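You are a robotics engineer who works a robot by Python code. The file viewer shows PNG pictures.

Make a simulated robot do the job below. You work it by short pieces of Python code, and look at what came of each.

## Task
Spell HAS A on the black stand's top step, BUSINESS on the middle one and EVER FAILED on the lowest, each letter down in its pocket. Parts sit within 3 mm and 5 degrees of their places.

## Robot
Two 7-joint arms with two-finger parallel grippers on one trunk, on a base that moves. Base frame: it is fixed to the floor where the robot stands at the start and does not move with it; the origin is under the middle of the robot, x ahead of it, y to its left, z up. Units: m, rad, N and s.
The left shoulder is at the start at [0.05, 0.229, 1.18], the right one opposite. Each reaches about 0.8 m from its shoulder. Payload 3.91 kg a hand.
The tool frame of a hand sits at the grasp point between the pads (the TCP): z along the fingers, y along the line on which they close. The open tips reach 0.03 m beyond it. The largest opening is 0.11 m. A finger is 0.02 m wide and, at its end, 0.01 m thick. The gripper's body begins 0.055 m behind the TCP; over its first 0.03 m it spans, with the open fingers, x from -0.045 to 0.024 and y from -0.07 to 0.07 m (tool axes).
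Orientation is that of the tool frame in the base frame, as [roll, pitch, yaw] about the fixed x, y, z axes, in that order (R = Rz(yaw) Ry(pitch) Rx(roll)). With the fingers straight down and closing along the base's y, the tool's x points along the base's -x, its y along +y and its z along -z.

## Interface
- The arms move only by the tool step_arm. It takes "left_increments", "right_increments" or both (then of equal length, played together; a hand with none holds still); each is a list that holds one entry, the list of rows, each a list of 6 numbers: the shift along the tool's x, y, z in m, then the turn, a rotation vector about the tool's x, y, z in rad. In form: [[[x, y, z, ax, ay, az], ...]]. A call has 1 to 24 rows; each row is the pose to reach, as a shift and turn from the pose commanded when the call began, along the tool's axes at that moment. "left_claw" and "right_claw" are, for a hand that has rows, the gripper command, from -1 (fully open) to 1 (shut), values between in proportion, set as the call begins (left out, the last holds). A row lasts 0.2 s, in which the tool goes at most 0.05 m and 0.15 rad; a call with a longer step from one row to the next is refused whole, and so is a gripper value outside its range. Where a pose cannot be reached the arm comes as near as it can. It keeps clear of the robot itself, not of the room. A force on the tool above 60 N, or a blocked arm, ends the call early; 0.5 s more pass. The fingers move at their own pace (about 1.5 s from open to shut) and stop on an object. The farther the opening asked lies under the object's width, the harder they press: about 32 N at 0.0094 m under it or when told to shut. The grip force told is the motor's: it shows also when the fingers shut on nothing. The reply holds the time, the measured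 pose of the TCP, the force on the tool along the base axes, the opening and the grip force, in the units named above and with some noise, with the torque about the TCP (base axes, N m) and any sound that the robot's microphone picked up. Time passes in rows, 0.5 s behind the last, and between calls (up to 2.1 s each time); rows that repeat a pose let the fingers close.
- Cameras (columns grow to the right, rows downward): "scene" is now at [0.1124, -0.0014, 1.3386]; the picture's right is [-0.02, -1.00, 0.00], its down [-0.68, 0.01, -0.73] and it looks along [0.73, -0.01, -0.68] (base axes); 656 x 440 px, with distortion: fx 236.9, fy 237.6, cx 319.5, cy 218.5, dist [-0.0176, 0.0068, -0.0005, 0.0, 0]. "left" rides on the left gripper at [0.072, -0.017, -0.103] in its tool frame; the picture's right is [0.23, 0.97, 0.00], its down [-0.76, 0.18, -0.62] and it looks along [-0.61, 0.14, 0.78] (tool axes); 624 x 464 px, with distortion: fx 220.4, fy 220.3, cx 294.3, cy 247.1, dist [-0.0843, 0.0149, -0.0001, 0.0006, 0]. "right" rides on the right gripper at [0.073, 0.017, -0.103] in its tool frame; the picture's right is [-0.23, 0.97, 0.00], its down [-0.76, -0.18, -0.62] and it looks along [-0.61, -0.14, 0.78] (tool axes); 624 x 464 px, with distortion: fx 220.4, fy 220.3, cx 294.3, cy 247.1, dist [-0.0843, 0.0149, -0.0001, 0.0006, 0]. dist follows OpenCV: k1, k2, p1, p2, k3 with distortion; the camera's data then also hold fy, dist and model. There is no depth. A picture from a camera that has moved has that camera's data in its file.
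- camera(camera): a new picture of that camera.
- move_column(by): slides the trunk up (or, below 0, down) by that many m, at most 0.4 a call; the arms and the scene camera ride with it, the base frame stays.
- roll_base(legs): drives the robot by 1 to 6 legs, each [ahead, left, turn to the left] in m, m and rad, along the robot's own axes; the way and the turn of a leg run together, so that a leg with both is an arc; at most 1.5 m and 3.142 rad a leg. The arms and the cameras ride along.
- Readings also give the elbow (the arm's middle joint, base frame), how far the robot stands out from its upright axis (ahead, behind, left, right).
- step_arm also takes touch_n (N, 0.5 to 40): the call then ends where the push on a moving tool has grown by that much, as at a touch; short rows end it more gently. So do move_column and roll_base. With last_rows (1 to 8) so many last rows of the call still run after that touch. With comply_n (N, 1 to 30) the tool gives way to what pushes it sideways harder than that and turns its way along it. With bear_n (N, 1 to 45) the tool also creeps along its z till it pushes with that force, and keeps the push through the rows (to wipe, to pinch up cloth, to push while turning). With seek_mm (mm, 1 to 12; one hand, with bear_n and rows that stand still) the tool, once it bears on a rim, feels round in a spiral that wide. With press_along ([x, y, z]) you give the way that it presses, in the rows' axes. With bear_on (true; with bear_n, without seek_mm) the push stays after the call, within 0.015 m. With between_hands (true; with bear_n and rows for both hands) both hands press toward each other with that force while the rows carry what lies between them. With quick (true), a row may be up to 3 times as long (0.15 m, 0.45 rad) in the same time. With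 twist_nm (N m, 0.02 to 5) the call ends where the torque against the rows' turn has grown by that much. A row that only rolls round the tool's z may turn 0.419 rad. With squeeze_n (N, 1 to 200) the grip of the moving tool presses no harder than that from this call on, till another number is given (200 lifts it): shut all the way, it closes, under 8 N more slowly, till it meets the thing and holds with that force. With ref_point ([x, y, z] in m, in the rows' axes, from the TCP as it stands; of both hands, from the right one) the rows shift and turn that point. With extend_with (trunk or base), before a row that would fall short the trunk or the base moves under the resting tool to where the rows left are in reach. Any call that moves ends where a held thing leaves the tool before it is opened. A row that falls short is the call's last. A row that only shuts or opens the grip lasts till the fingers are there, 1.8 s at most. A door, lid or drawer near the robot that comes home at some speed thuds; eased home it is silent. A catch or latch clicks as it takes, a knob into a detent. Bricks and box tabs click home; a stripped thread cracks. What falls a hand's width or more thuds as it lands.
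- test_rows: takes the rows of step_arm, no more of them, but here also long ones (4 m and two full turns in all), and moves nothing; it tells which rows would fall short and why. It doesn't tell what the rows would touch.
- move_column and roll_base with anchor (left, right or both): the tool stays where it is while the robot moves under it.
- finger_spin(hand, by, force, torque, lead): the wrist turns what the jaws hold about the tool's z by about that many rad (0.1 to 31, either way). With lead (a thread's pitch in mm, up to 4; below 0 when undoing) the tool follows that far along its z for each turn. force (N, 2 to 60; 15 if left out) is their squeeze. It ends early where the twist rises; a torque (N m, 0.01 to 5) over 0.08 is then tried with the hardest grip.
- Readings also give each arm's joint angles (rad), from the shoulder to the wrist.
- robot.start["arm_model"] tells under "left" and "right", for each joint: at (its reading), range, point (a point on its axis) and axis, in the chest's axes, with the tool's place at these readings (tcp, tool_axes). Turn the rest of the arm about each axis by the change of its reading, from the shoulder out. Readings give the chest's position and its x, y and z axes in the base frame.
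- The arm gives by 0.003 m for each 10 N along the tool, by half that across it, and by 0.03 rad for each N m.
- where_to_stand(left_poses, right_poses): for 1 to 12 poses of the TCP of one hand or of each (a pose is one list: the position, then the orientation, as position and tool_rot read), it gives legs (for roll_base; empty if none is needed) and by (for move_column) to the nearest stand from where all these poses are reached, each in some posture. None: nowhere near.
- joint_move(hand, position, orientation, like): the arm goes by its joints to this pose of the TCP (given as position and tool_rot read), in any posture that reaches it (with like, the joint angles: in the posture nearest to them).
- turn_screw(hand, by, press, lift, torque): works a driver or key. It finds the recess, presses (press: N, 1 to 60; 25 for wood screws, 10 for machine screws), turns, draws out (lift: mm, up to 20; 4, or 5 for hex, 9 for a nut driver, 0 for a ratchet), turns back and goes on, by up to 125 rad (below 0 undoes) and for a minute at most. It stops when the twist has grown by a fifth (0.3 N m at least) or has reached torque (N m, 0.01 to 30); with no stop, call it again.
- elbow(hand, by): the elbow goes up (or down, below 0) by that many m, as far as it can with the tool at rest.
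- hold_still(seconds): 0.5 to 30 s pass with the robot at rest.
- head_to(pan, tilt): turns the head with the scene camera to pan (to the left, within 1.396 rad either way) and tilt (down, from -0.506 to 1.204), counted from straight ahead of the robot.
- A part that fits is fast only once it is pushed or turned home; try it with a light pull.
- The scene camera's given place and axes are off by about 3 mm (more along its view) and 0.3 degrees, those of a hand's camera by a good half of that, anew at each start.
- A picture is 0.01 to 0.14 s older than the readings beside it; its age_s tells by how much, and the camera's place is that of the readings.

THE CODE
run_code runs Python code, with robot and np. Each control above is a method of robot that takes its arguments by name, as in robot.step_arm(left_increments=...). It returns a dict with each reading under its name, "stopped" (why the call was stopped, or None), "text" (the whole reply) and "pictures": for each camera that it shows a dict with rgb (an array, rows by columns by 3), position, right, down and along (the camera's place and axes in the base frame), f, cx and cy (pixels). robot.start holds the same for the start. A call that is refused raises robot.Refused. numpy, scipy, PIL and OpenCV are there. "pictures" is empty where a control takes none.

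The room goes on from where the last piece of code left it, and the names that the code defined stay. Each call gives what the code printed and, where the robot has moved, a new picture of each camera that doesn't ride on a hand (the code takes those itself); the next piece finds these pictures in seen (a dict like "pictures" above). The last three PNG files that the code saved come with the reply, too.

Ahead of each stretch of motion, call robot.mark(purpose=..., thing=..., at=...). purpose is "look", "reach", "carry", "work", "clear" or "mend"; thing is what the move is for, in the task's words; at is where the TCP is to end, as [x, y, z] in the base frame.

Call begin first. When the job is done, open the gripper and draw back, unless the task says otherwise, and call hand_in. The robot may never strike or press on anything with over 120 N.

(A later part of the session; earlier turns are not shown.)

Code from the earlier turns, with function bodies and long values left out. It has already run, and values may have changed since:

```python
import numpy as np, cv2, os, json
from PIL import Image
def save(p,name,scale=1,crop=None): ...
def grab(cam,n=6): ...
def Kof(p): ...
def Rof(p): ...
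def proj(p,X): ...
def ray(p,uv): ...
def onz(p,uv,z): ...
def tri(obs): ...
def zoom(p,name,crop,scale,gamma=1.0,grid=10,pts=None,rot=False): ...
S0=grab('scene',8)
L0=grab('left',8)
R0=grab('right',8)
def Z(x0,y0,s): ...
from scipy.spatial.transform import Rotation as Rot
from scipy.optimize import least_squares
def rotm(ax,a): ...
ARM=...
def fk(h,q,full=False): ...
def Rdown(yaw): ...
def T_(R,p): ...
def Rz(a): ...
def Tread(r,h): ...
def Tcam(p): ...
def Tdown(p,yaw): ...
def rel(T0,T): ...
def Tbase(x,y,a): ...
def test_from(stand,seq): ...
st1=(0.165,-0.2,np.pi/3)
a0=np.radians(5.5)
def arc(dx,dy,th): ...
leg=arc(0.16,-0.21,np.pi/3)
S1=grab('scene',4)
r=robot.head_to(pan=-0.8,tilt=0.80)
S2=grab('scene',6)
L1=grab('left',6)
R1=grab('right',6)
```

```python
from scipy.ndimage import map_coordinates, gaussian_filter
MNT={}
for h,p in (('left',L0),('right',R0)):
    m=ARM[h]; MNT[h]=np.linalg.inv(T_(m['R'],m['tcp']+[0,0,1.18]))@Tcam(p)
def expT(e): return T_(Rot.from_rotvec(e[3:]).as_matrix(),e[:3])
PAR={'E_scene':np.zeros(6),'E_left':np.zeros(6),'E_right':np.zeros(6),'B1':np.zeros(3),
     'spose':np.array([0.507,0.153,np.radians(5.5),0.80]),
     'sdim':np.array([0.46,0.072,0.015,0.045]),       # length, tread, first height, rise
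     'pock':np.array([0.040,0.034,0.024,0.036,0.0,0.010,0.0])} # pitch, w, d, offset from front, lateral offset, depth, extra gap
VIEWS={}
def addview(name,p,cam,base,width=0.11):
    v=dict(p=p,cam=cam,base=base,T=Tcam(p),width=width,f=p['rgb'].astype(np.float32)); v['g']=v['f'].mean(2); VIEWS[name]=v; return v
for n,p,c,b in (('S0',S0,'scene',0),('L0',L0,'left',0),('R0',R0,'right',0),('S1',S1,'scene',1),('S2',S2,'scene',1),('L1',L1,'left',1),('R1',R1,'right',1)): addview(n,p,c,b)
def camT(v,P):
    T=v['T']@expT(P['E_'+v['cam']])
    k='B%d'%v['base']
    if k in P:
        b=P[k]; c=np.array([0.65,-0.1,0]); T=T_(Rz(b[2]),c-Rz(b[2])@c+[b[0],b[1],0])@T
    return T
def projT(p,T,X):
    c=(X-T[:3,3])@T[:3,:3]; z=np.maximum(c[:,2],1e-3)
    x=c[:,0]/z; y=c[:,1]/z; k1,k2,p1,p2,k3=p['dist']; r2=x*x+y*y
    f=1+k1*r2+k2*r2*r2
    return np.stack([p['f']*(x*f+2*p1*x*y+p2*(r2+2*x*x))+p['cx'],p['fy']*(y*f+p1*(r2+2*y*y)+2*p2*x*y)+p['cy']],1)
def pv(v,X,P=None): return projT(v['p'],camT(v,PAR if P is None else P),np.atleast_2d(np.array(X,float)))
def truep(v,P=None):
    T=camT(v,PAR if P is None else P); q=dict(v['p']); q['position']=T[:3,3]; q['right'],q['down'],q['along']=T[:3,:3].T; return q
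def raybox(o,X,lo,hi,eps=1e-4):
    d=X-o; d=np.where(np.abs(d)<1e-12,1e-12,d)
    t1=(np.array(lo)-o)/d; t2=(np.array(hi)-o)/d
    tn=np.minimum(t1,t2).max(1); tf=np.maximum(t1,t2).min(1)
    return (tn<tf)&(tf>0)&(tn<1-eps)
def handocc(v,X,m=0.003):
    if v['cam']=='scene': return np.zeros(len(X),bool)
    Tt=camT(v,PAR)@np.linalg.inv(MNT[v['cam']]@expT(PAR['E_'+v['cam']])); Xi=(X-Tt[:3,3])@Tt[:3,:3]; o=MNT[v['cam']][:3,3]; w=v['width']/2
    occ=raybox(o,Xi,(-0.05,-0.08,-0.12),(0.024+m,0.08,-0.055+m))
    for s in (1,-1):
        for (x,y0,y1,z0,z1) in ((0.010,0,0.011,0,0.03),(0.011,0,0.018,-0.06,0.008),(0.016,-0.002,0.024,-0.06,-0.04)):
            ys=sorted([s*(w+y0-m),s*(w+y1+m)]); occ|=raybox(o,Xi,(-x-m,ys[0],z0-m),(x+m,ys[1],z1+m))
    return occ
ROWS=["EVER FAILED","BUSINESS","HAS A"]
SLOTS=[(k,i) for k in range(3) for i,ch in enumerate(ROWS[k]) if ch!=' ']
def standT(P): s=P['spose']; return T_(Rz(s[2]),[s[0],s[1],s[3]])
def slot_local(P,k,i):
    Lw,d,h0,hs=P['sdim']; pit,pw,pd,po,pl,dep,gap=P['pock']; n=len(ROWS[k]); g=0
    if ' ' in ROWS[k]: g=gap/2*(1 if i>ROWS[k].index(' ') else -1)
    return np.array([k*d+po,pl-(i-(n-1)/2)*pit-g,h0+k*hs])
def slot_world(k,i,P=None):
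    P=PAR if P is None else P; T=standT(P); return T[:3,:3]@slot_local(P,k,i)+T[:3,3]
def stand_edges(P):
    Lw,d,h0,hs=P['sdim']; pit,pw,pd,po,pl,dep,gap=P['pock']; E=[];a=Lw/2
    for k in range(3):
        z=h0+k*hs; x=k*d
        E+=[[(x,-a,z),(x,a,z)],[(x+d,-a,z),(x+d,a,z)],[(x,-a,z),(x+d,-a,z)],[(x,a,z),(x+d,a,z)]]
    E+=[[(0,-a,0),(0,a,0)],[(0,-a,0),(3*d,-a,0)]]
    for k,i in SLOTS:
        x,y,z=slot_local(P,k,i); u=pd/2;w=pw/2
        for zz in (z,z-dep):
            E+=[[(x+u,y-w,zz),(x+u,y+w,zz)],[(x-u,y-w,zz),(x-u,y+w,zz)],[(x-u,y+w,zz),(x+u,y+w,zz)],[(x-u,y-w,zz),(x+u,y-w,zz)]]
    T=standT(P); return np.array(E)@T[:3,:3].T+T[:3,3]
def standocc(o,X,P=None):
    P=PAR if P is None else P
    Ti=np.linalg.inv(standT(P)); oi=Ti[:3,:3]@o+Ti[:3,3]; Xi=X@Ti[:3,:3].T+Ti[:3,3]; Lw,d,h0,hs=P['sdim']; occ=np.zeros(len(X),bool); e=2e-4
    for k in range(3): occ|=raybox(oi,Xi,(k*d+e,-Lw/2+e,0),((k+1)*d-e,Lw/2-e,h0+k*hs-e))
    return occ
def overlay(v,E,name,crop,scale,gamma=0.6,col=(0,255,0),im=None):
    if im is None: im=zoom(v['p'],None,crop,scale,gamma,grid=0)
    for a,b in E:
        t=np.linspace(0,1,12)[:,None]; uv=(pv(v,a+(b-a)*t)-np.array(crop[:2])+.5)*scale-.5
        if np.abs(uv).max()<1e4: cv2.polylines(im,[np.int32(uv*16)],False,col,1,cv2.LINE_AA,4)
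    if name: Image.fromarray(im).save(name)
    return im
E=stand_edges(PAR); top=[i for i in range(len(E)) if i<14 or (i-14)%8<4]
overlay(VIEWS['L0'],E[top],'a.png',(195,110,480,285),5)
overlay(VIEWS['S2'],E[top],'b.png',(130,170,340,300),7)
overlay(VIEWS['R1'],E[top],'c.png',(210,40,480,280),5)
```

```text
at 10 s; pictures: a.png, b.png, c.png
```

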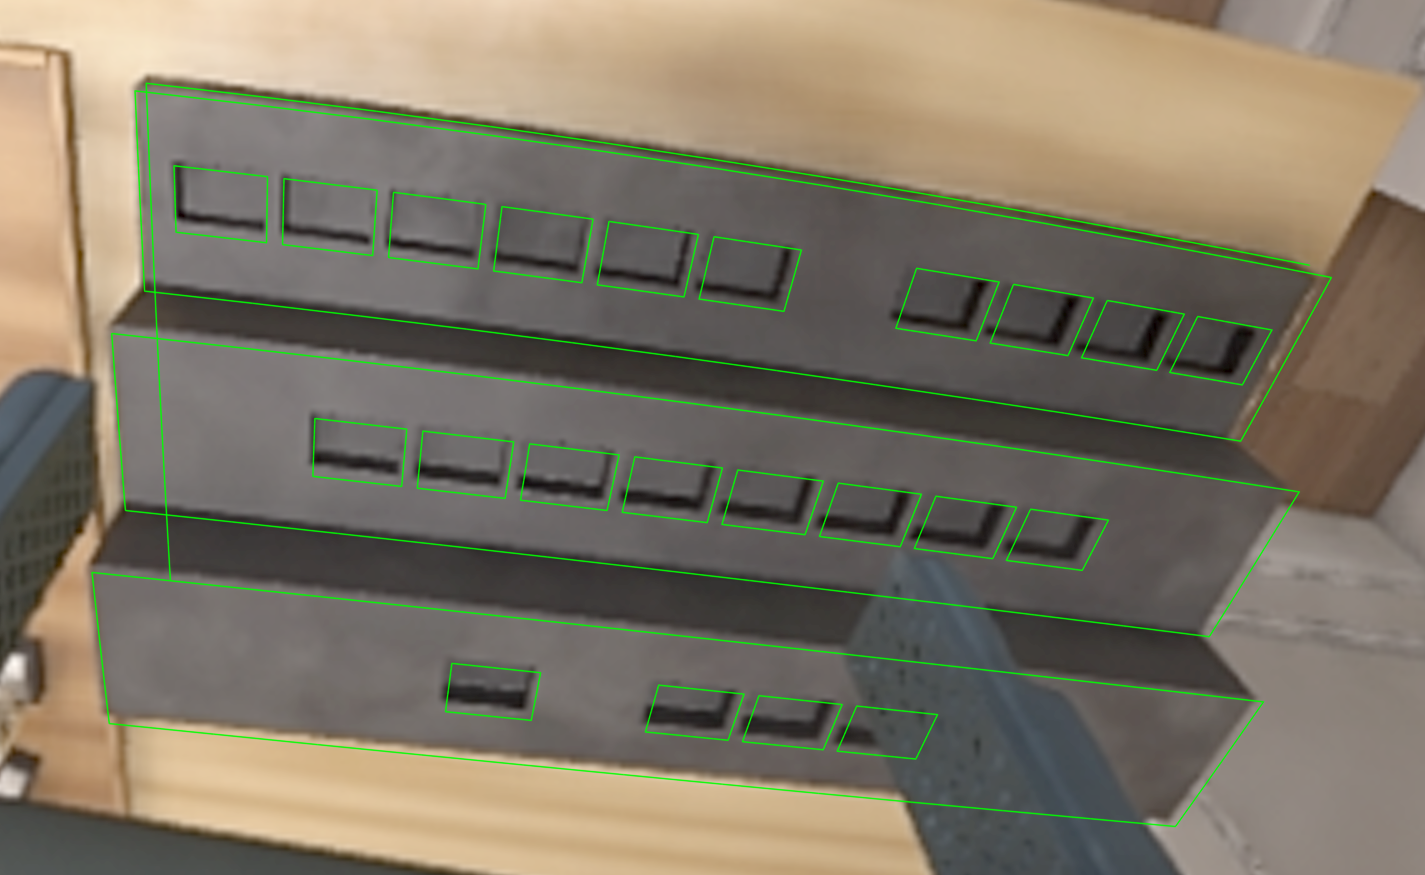

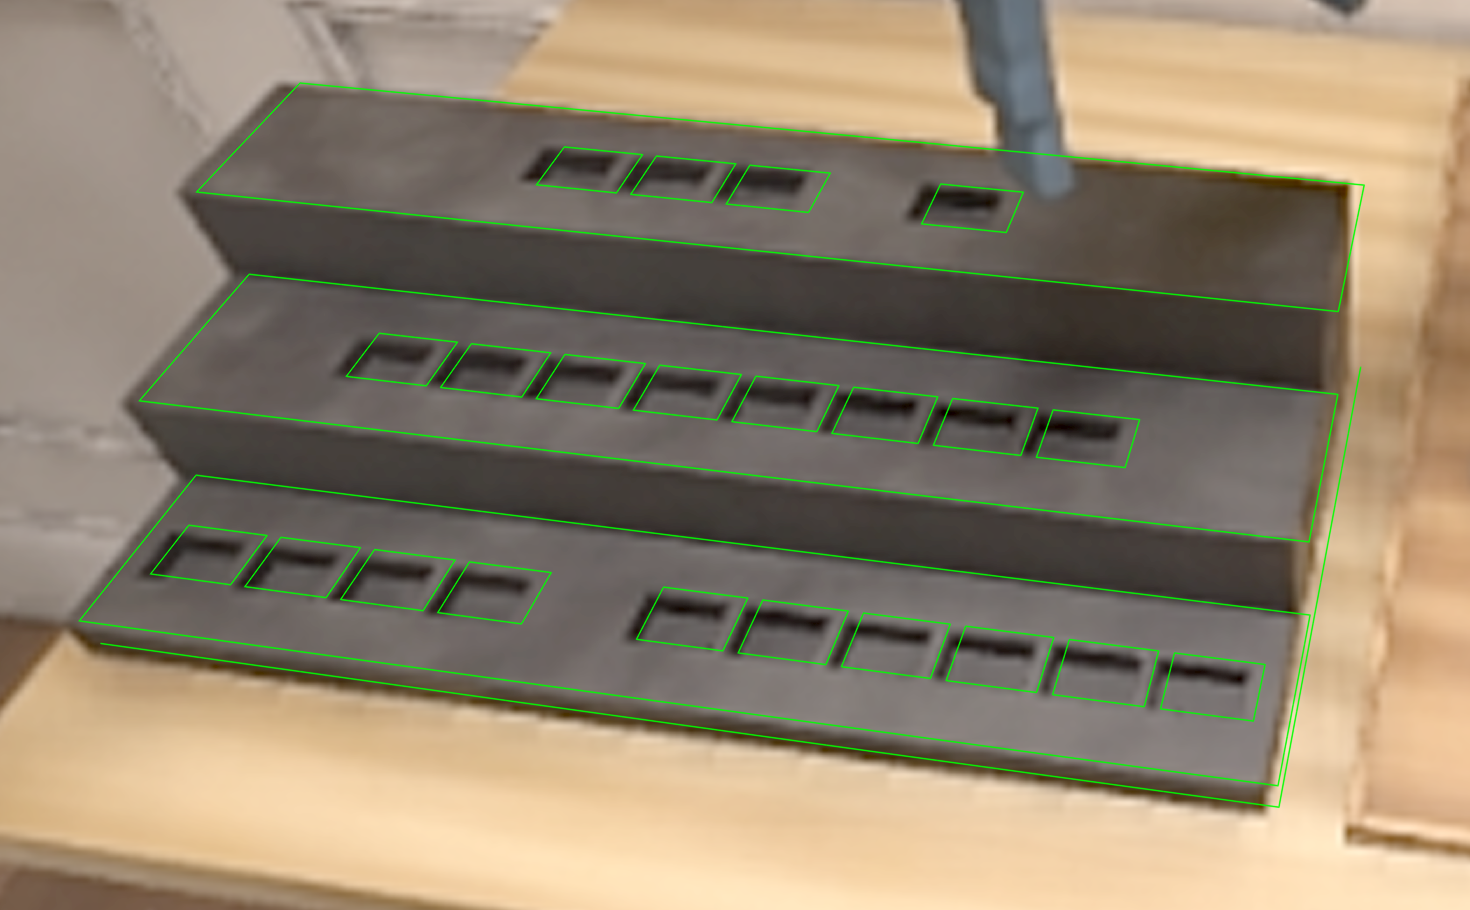

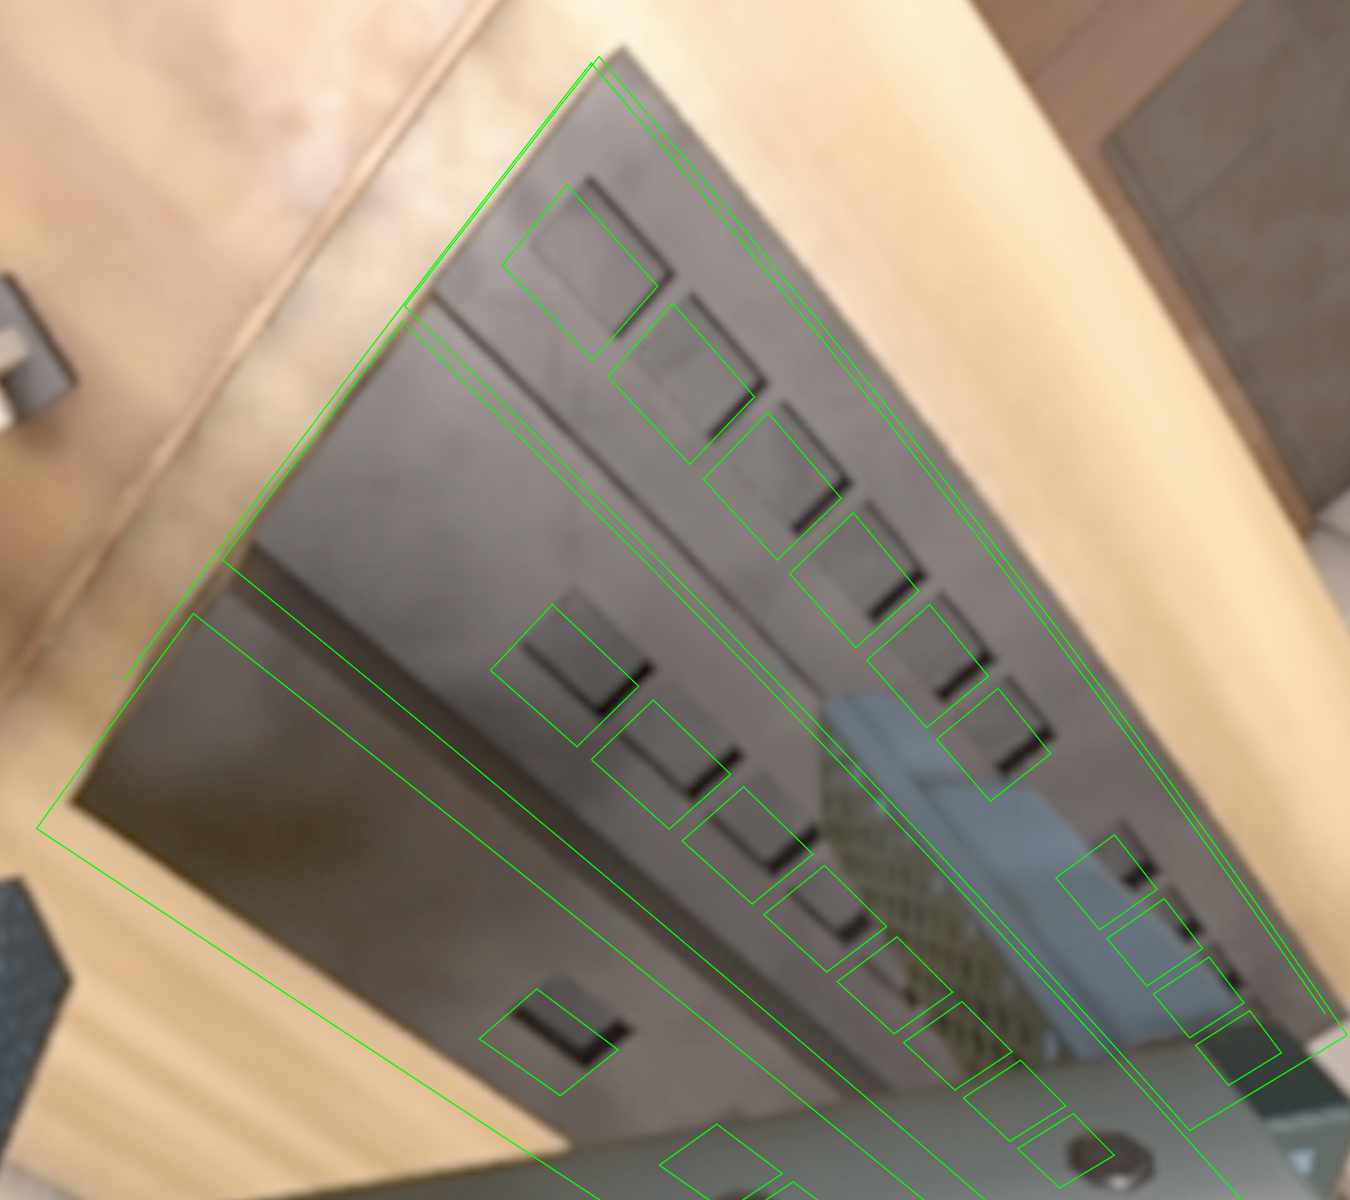

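```python
import copy
# a measurement: indices into a point function; X = (1-w)*A(t) + w*B(t)
def prof(img,uv,n,t,s,half=1.0):
    out=0; offs=(-half,0,half)
    for o in offs:
        q=uv[:,None,:]+s[None,:,None]*n[:,None,:]+o*t[:,None,:]
        out=out+map_coordinates(img,[q[...,1],q[...,0]],order=1,mode='nearest')
    return out/len(offs)
def peak(sc,s,rng):
    sc=np.where(np.abs(s)[None,:]<=rng,sc,-1e9); j=np.clip(sc.argmax(1),1,len(s)-2); i=np.arange(len(sc))
    a,b,c=sc[i,j-1],sc[i,j],sc[i,j+1]; ok=(a>-1e8)&(c>-1e8)
    den=np.where(ok,a-2*b+c,-1); den=np.where(np.abs(den)<1e-9,-1e-9,den)
    return s[j]+np.where(ok,0.5*(a-c)/den,0)*(s[1]-s[0]),b,ok
from scipy.ndimage import gaussian_filter1d
def stand_meas(v,rng,pockets=True,filled=(),extra_occ=None):
    E=stand_edges(PAR); T=camT(v,PAR); o=T[:3,3]; Ts=standT(PAR); ol=np.linalg.inv(Ts)[:3]@np.r_[o,1]; Lw,d,h0,hs=PAR['sdim']; H,W=v['g'].shape
    up=np.array([0,0,1.]); ex,ey=Ts[:3,0],Ts[:3,1]; items=[]
    # (edge a, edge b, kind, direction to the dark side, strip vector)
    for k in range(3):
        hh=hs if k else h0
        if ol[0]<k*d:
            items.append((4*k,4*k,'e',-up,-up*hh))
            items.append((4*k-3,4*k-3,'e',up,up*hh) if k else (12,12,'e',up,up*hh))
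        elif k==0: items.append((0,0,'e',ex,None))
        if ol[1]>-Lw/2: items.append((4*k+2,4*k+2,'e',ey,None))
        if ol[1]<Lw/2: items.append((4*k+3,4*k+3,'e',-ey,None))
    if ol[0]<3*d: items.append((9,9,'e',-ex,None))
    if ol[1]<-Lw/2: items.append((13,13,'e',up,up*h0))
    if pockets:
        dep=PAR['pock'][5]
        for j,(k,i) in enumerate(SLOTS):
            if (k,i) in filled: continue
            c=slot_local(PAR,k,i); pw,pd=PAR['pock'][1:3]; b=14+8*j
            for m,vis,tn,lim in ((0,ol[0]<c[0]+pd/2,abs(ol[0]-c[0]-pd/2),pd),(1,ol[0]>c[0]-pd/2,abs(ol[0]-c[0]+pd/2),pd),(2,ol[1]<c[1]+pw/2,abs(ol[1]-c[1]-pw/2),pw),(3,ol[1]>c[1]-pw/2,abs(ol[1]-c[1]+pw/2),pw)):
                if vis: items.append((b+m,b+m+4,'p',-up,-up*dep,tn/(ol[2]-c[2])*dep<lim*0.75))
    out=[]
    for it in items:
        ia,ib,kind,dk,sv=it[:5]; a,b=E[ia]; L=np.linalg.norm(b-a)
        t=np.array([.35,.5,.65]) if kind=='p' else np.linspace(0.04,0.96,int(L/0.008)) if L>0.1 else np.linspace(.15,.85,6)
        X=a+(b-a)*t[:,None]; c=(X-o)@T[:3,:3]
        ok=(c[:,2]>0.03)&(np.hypot(c[:,0],c[:,1])<1.9*c[:,2])&~standocc(o,X+[0,0,3e-4])&~handocc(v,X)
        if extra_occ is not None: ok&=~extra_occ(v,X)
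        uv=pv(v,X); ok&=(uv[:,0]>6)&(uv[:,0]<W-7)&(uv[:,1]>6)&(uv[:,1]<H-7)
        if 'bad' in v: ok&=~v['bad'][np.clip(uv[:,1].astype(int),0,H-1),np.clip(uv[:,0].astype(int),0,W-1)]
        if not ok.any(): continue
        t,X,uv=t[ok],X[ok],uv[ok]
        tg=pv(v,X+(b-a)/L*1e-3)-uv; tg/=np.linalg.norm(tg,axis=1,keepdims=True); n=np.c_[-tg[:,1],tg[:,0]]
        n*=np.sign(((pv(v,X+dk*1e-3)-uv)*n).sum(1))[:,None]   # n points to the dark side
        wd=np.abs(((pv(v,X+sv)-uv)*n).sum(1)) if sv is not None else np.full(len(t),99.)
        s=np.arange(-rng-4,rng+4.01,0.25); subs=[]
        if kind=='e': subs=[(0,wd>3.5,1)]
        elif not it[5]: subs=[(0,wd>3.5,1)]
        else: subs=[(0,wd>4,1),(1,wd>4,-1),(0.5,(wd<=4)&(wd>0.9),0)]
        for w,sel,pol in subs:
            if not sel.any(): continue
            Xw=X[sel]+(w*sv if w else 0); u=pv(v,Xw); pr=prof(v['g'],u,n[sel],tg[sel],s)
            sc=-pol*gaussian_filter1d(pr,2.5,axis=1,order=1)*4 if pol else gaussian_filter1d(pr,4.5,axis=1,order=2)*16
            off,val,good=peak(sc,s,rng); good&=val>(1.5 if pol else 0.8)
            for q in np.where(good)[0]: out.append((ia,ib,w,t[sel][q],*(u[q]+off[q]*n[sel][q]),*n[sel][q]))
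    return np.array(out).reshape(-1,8)
def edge_res(v,M,E,P):
    ia,ib=M[:,0].astype(int),M[:,1].astype(int); w,t=M[:,2:3],M[:,3:4]
    X=(1-w)*(E[ia,0]*(1-t)+E[ia,1]*t)+w*(E[ib,0]*(1-t)+E[ib,1]*t)
    return ((pv(v,X,P)-M[:,4:6])*M[:,6:8]).sum(1)
PRI={'E_scene':(np.zeros(6),np.r_[[.003]*3,[.005]*3]),'E_left':(np.zeros(6),np.r_[[.0017]*3,[.003]*3]),'E_right':(np.zeros(6),np.r_[[.0017]*3,[.003]*3]),
 'B1':(np.zeros(3),np.array([.008,.008,.01])),'pock':(PAR['pock'].copy(),np.array([.002,.003,.003,.005,.003,.004,.01]))}
def solve(keys,resf,fs=0.4,sig=0.6):
    x0=np.concatenate([PAR[k] for k in keys]); sz=np.cumsum([0]+[len(PAR[k]) for k in keys])
    def un(x):
        P=dict(PAR)
        for k,a,b in zip(keys,sz[:-1],sz[1:]): P[k]=x[a:b]
        return P
    def f(x):
        P=un(x); r=resf(P); r=np.sign(r)*fs*np.sqrt(np.log1p((r/fs)**2))/sig
        return np.concatenate([r]+[(P[k]-PRI[k][0])/PRI[k][1] for k in keys if k in PRI])
    s=least_squares(lambda d:f(x0+d*1e-3),np.zeros(len(x0)),method='lm',diff_step=None,max_nfev=15*(len(x0)+1),xtol=1e-5,ftol=1e-6)
    PAR.update({k:np.array(v) for k,v in un(x0+s.x*1e-3).items()})
    try: sd=np.sqrt(np.diag(np.linalg.inv(s.jac.T@s.jac)))
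    except Exception: sd=np.zeros(len(x0))
    return {k:sd[a:b] for k,a,b in zip(keys,sz[:-1],sz[1:])}
def show(keys,sd=None):
    for k in keys: print(k,np.round(PAR[k]*1000,2),'' if sd is None else '+-'+str(np.round(sd[k],2)))
def fit_stand(names,keys,rng,pockets=True,fs=0.4):
    Ms={n:stand_meas(VIEWS[n],rng,pockets) for n in names}
    def rf(P):
        E=stand_edges(P); return np.concatenate([edge_res(VIEWS[n],M,E,P) for n,M in Ms.items()])
    sd=solve(keys,rf,fs); E=stand_edges(PAR)
    print({n:(len(M),round(float(np.median(np.abs(edge_res(VIEWS[n],M,E,PAR)))),2)) for n,M in Ms.items() if len(M)})
    return sd
names=list(VIEWS); keys=['E_scene','E_left','E_right','B1','spose','sdim']
for rng,fs in ((7,3),(5,1.5),(3,0.7)): sd=fit_stand(names,keys,rng,False,fs)
show(keys,sd); keys.append('pock')
for rng,fs in ((3,1),(2,0.5),(1.5,0.4)): sd=fit_stand(names,keys,rng,True,fs)
show(keys,sd)
E=stand_edges(PAR)
overlay(VIEWS['L0'],E[top],'a.png',(195,110,480,285),5)
overlay(VIEWS['S2'],E[top],'b.png',(130,170,340,300),7)
overlay(VIEWS['R1'],E[top],'c.png',(210,40,480,280),5)
```

```text
{'S0': (321, 0.1), 'L0': (233, 0.12), 'R0': (125, 0.06), 'S1': (305, 0.05), 'S2': (302, 0.08), 'L1': (182, 0.05), 'R1': (88, 0.08)}
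{'S0': (424, 0.09), 'L0': (238, 0.11), 'R0': (131, 0.06), 'S1': (349, 0.05), 'S2': (354, 0.07), 'L1': (215, 0.05), 'R1': (110, 0.08)}
{'S0': (428, 0.09), 'L0': (238, 0.11), 'R0': (129, 0.06), 'S1': (351, 0.04), 'S2': (377, 0.07), 'L1': (219, 0.04), 'R1': (110, 0.08)}
E_scene [ 0.16  3.9   7.56 -3.18  2.16  4.47] +-[1.1  1.22 1.01 1.29 1.71 1.23]
E_left [-0.08 -0.45  0.42  2.16  2.13 -3.24] +-[0.97 1.21 1.17 1.51 1.52 1.45]
E_right [-1.36  2.16 -2.26  0.04 -2.44 -0.8 ] +-[1.07 1.15 1.23 1.97 1.72 1.43]
B1 [ 2.38 -2.12  1.14] +-[0.72 0.81 0.95]
spose [504.76 150.2   95.26 794.58] +-[1.5  1.11 1.78 1.92]
sdim [455.75  71.12  18.45  45.62] +-[1.75 0.29 0.25 0.19]
{'S0': (525, 0.09), 'L0': (335, 0.1), 'R0': (209, 0.08), 'S1': (477, 0.05), 'S2': (507, 0.06), 'L1': (327, 0.06), 'R1': (152, 0.1)}
{'S0': (533, 0.08), 'L0': (342, 0.1), 'R0': (204, 0.08), 'S1': (481, 0.04), 'S2': (515, 0.06), 'L1': (339, 0.06), 'R1': (155, 0.08)}
{'S0': (521, 0.08), 'L0': (341, 0.09), 'R0': (205, 0.07), 'S1': (481, 0.04), 'S2': (512, 0.06), 'L1': (345, 0.06), 'R1': (153, 0.07)}
E_scene [ 1.24  3.45  8.35 -3.27  1.13  4.4 ] +-[0.83 1.16 0.85 1.19 1.57 1.17]
E_left [-0.83 -0.48  0.23  2.37  2.61 -3.11] +-[0.8  1.19 1.16 1.33 1.37 1.38]
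E_right [-0.67  2.52 -1.86  0.38 -3.19 -0.61] +-[0.96 1.11 1.21 1.78 1.36 1.36]
B1 [ 1.97 -2.22  0.88] +-[0.63 0.64 0.85]
spose [504.62 149.47  95.34 795.68] +-[1.46 0.93 1.75 1.75]
sdim [455.03  70.88  18.43  45.51] +-[1.53 0.24 0.25 0.17]
pock [39.46 33.06 23.41 34.07  0.18 11.5  -0.08] +-[0.13 0.33 2.87 1.45 0.25 0.24 0.29]
at 10 s; pictures: a.png, b.png, c.png
```

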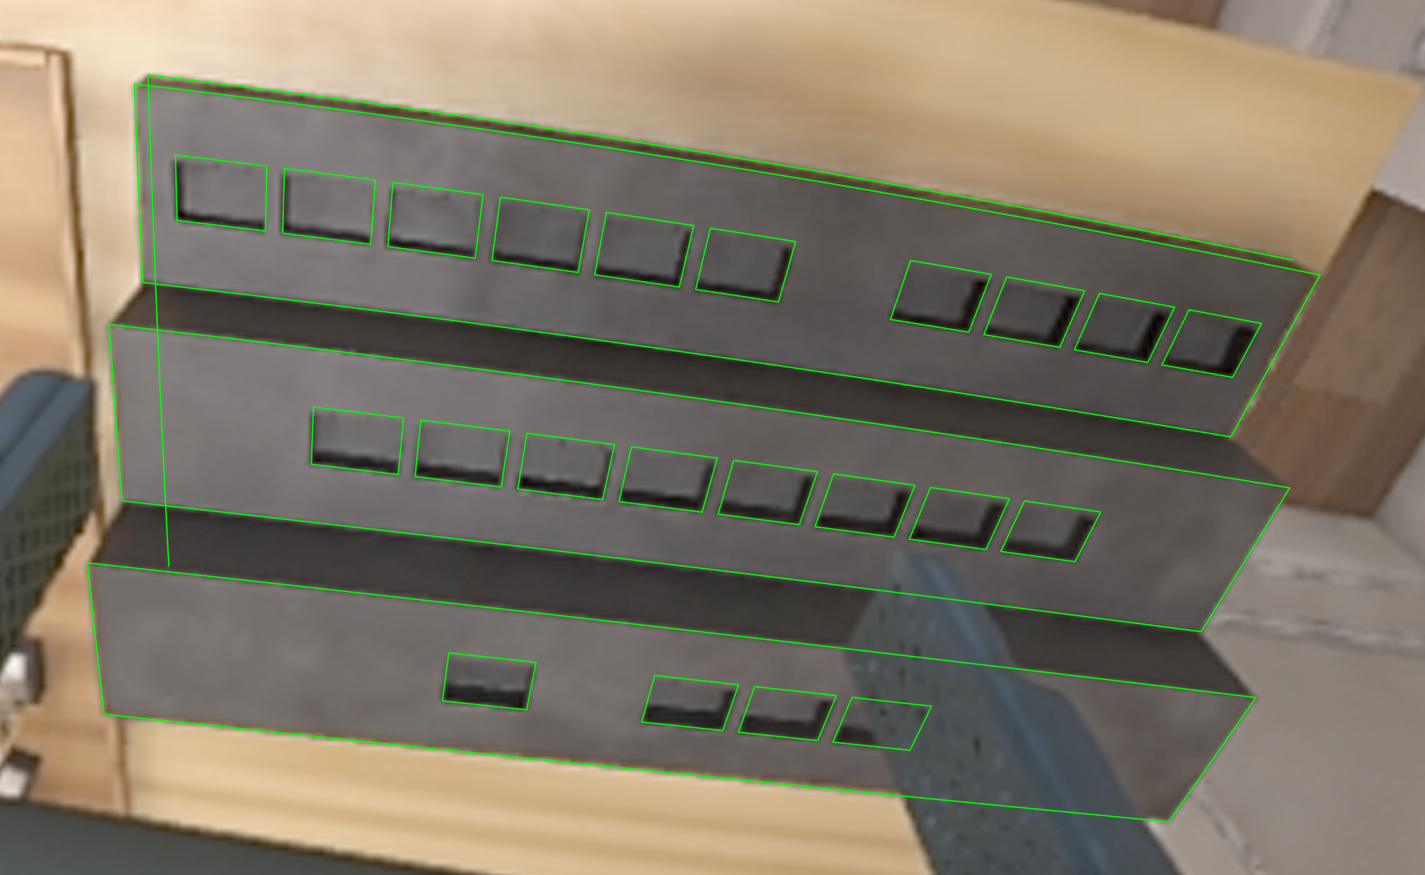

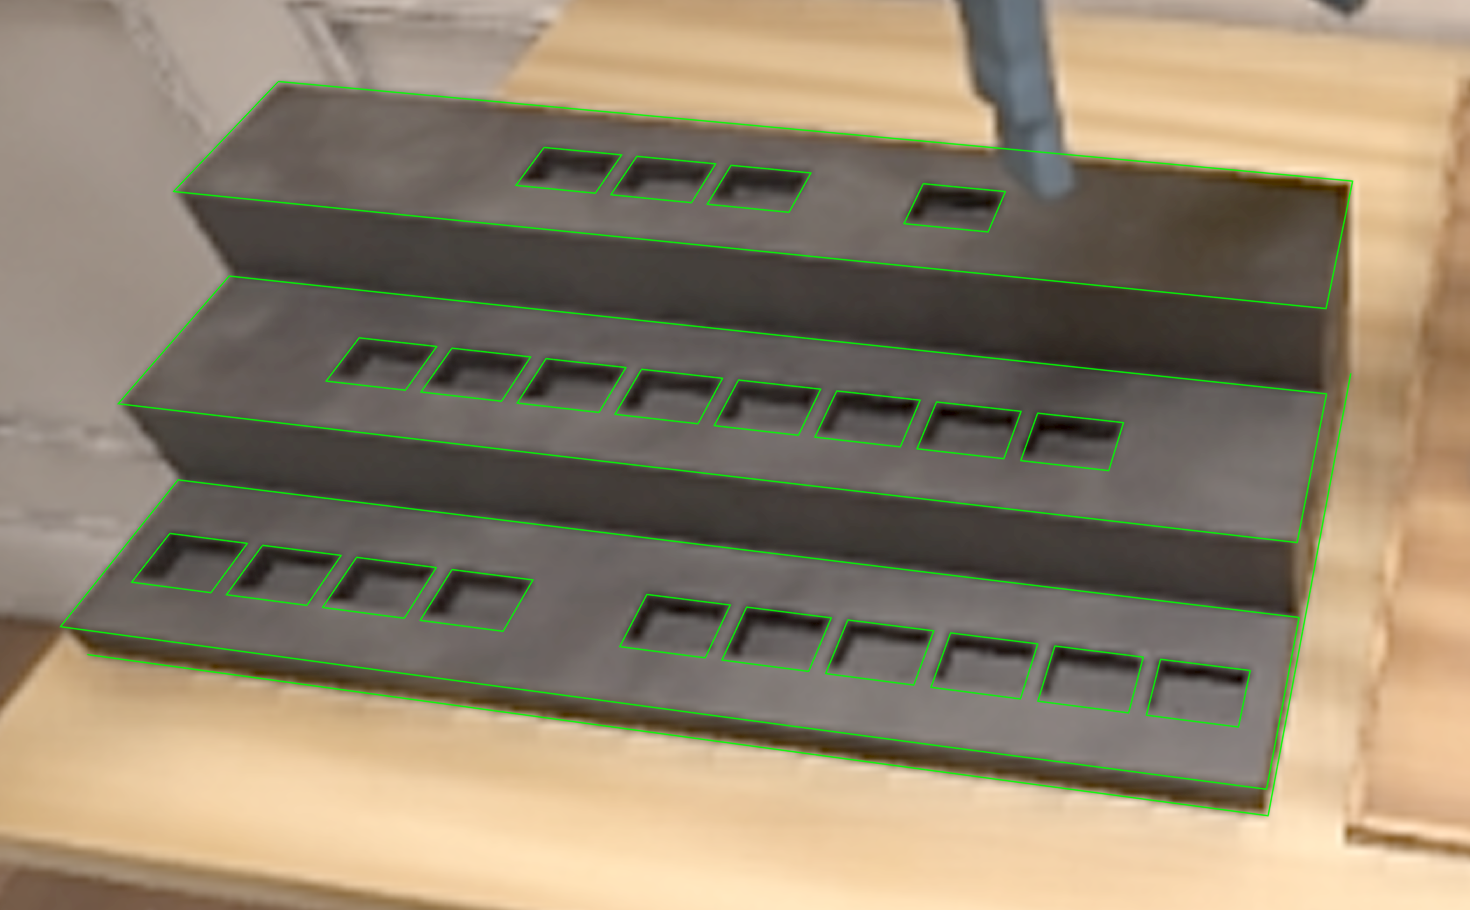

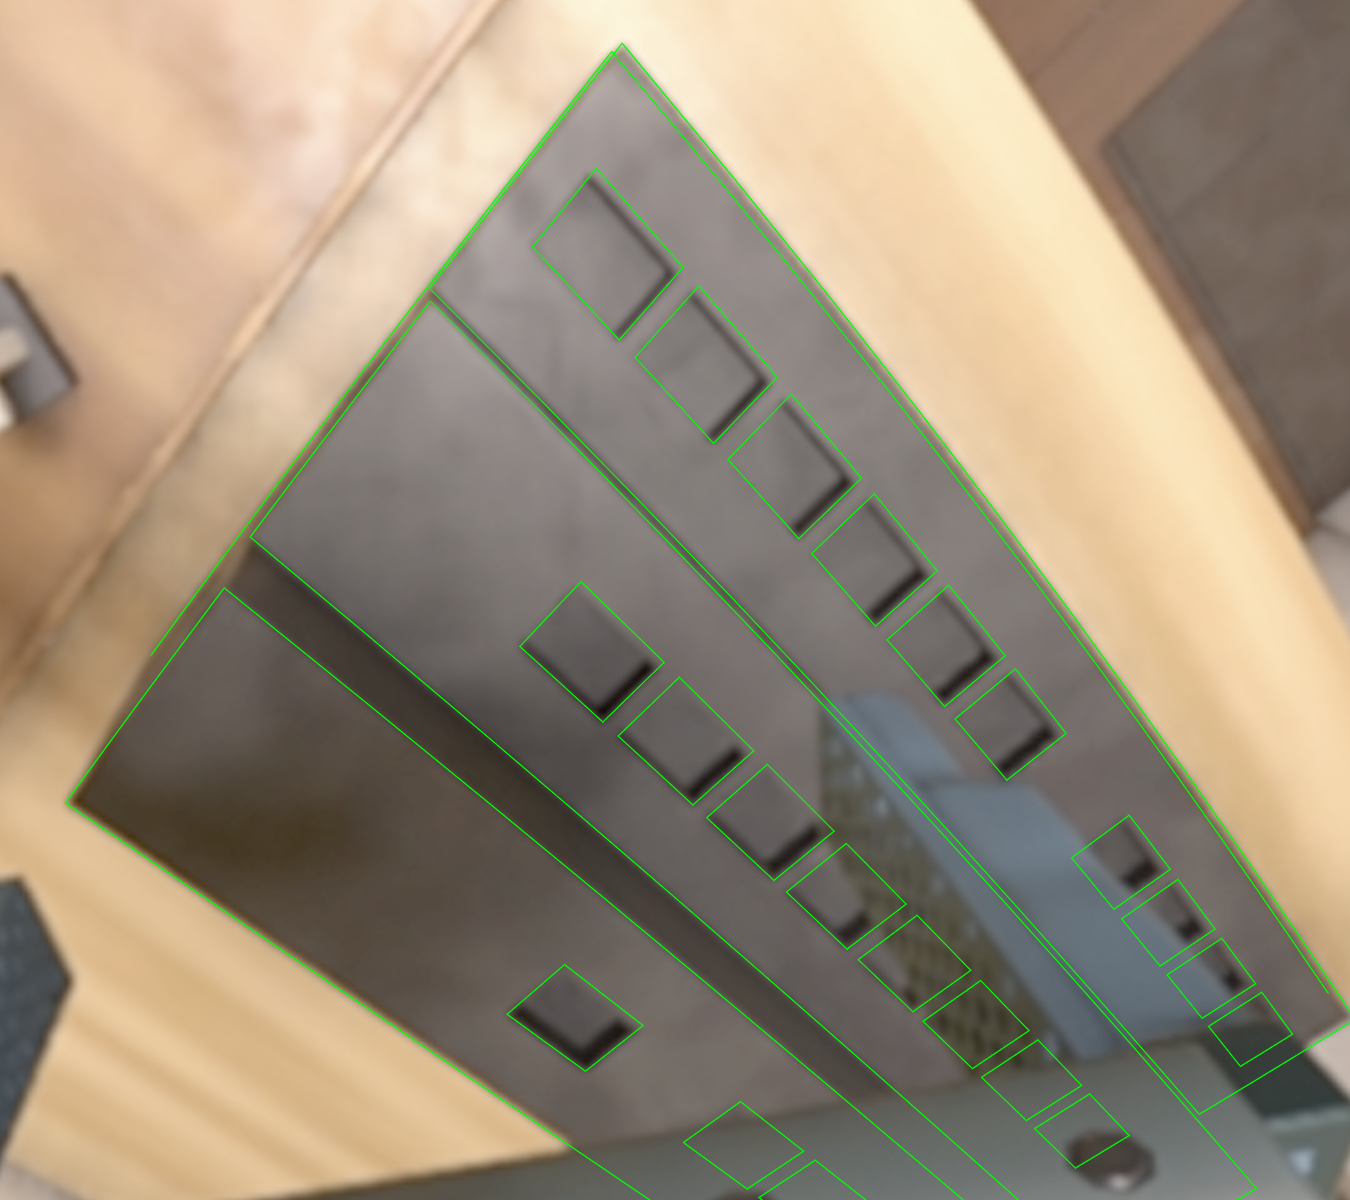

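```python
zoom(R1,'a.png',(0,0,240,230),6,0.8)
zoom(S1,'b.png',(480,250,656,440),7,0.8)
zoom(S2,'c.png',(325,170,425,300),9,0.8)
```

```text
at 10 s; pictures: a.png, b.png, c.png
```

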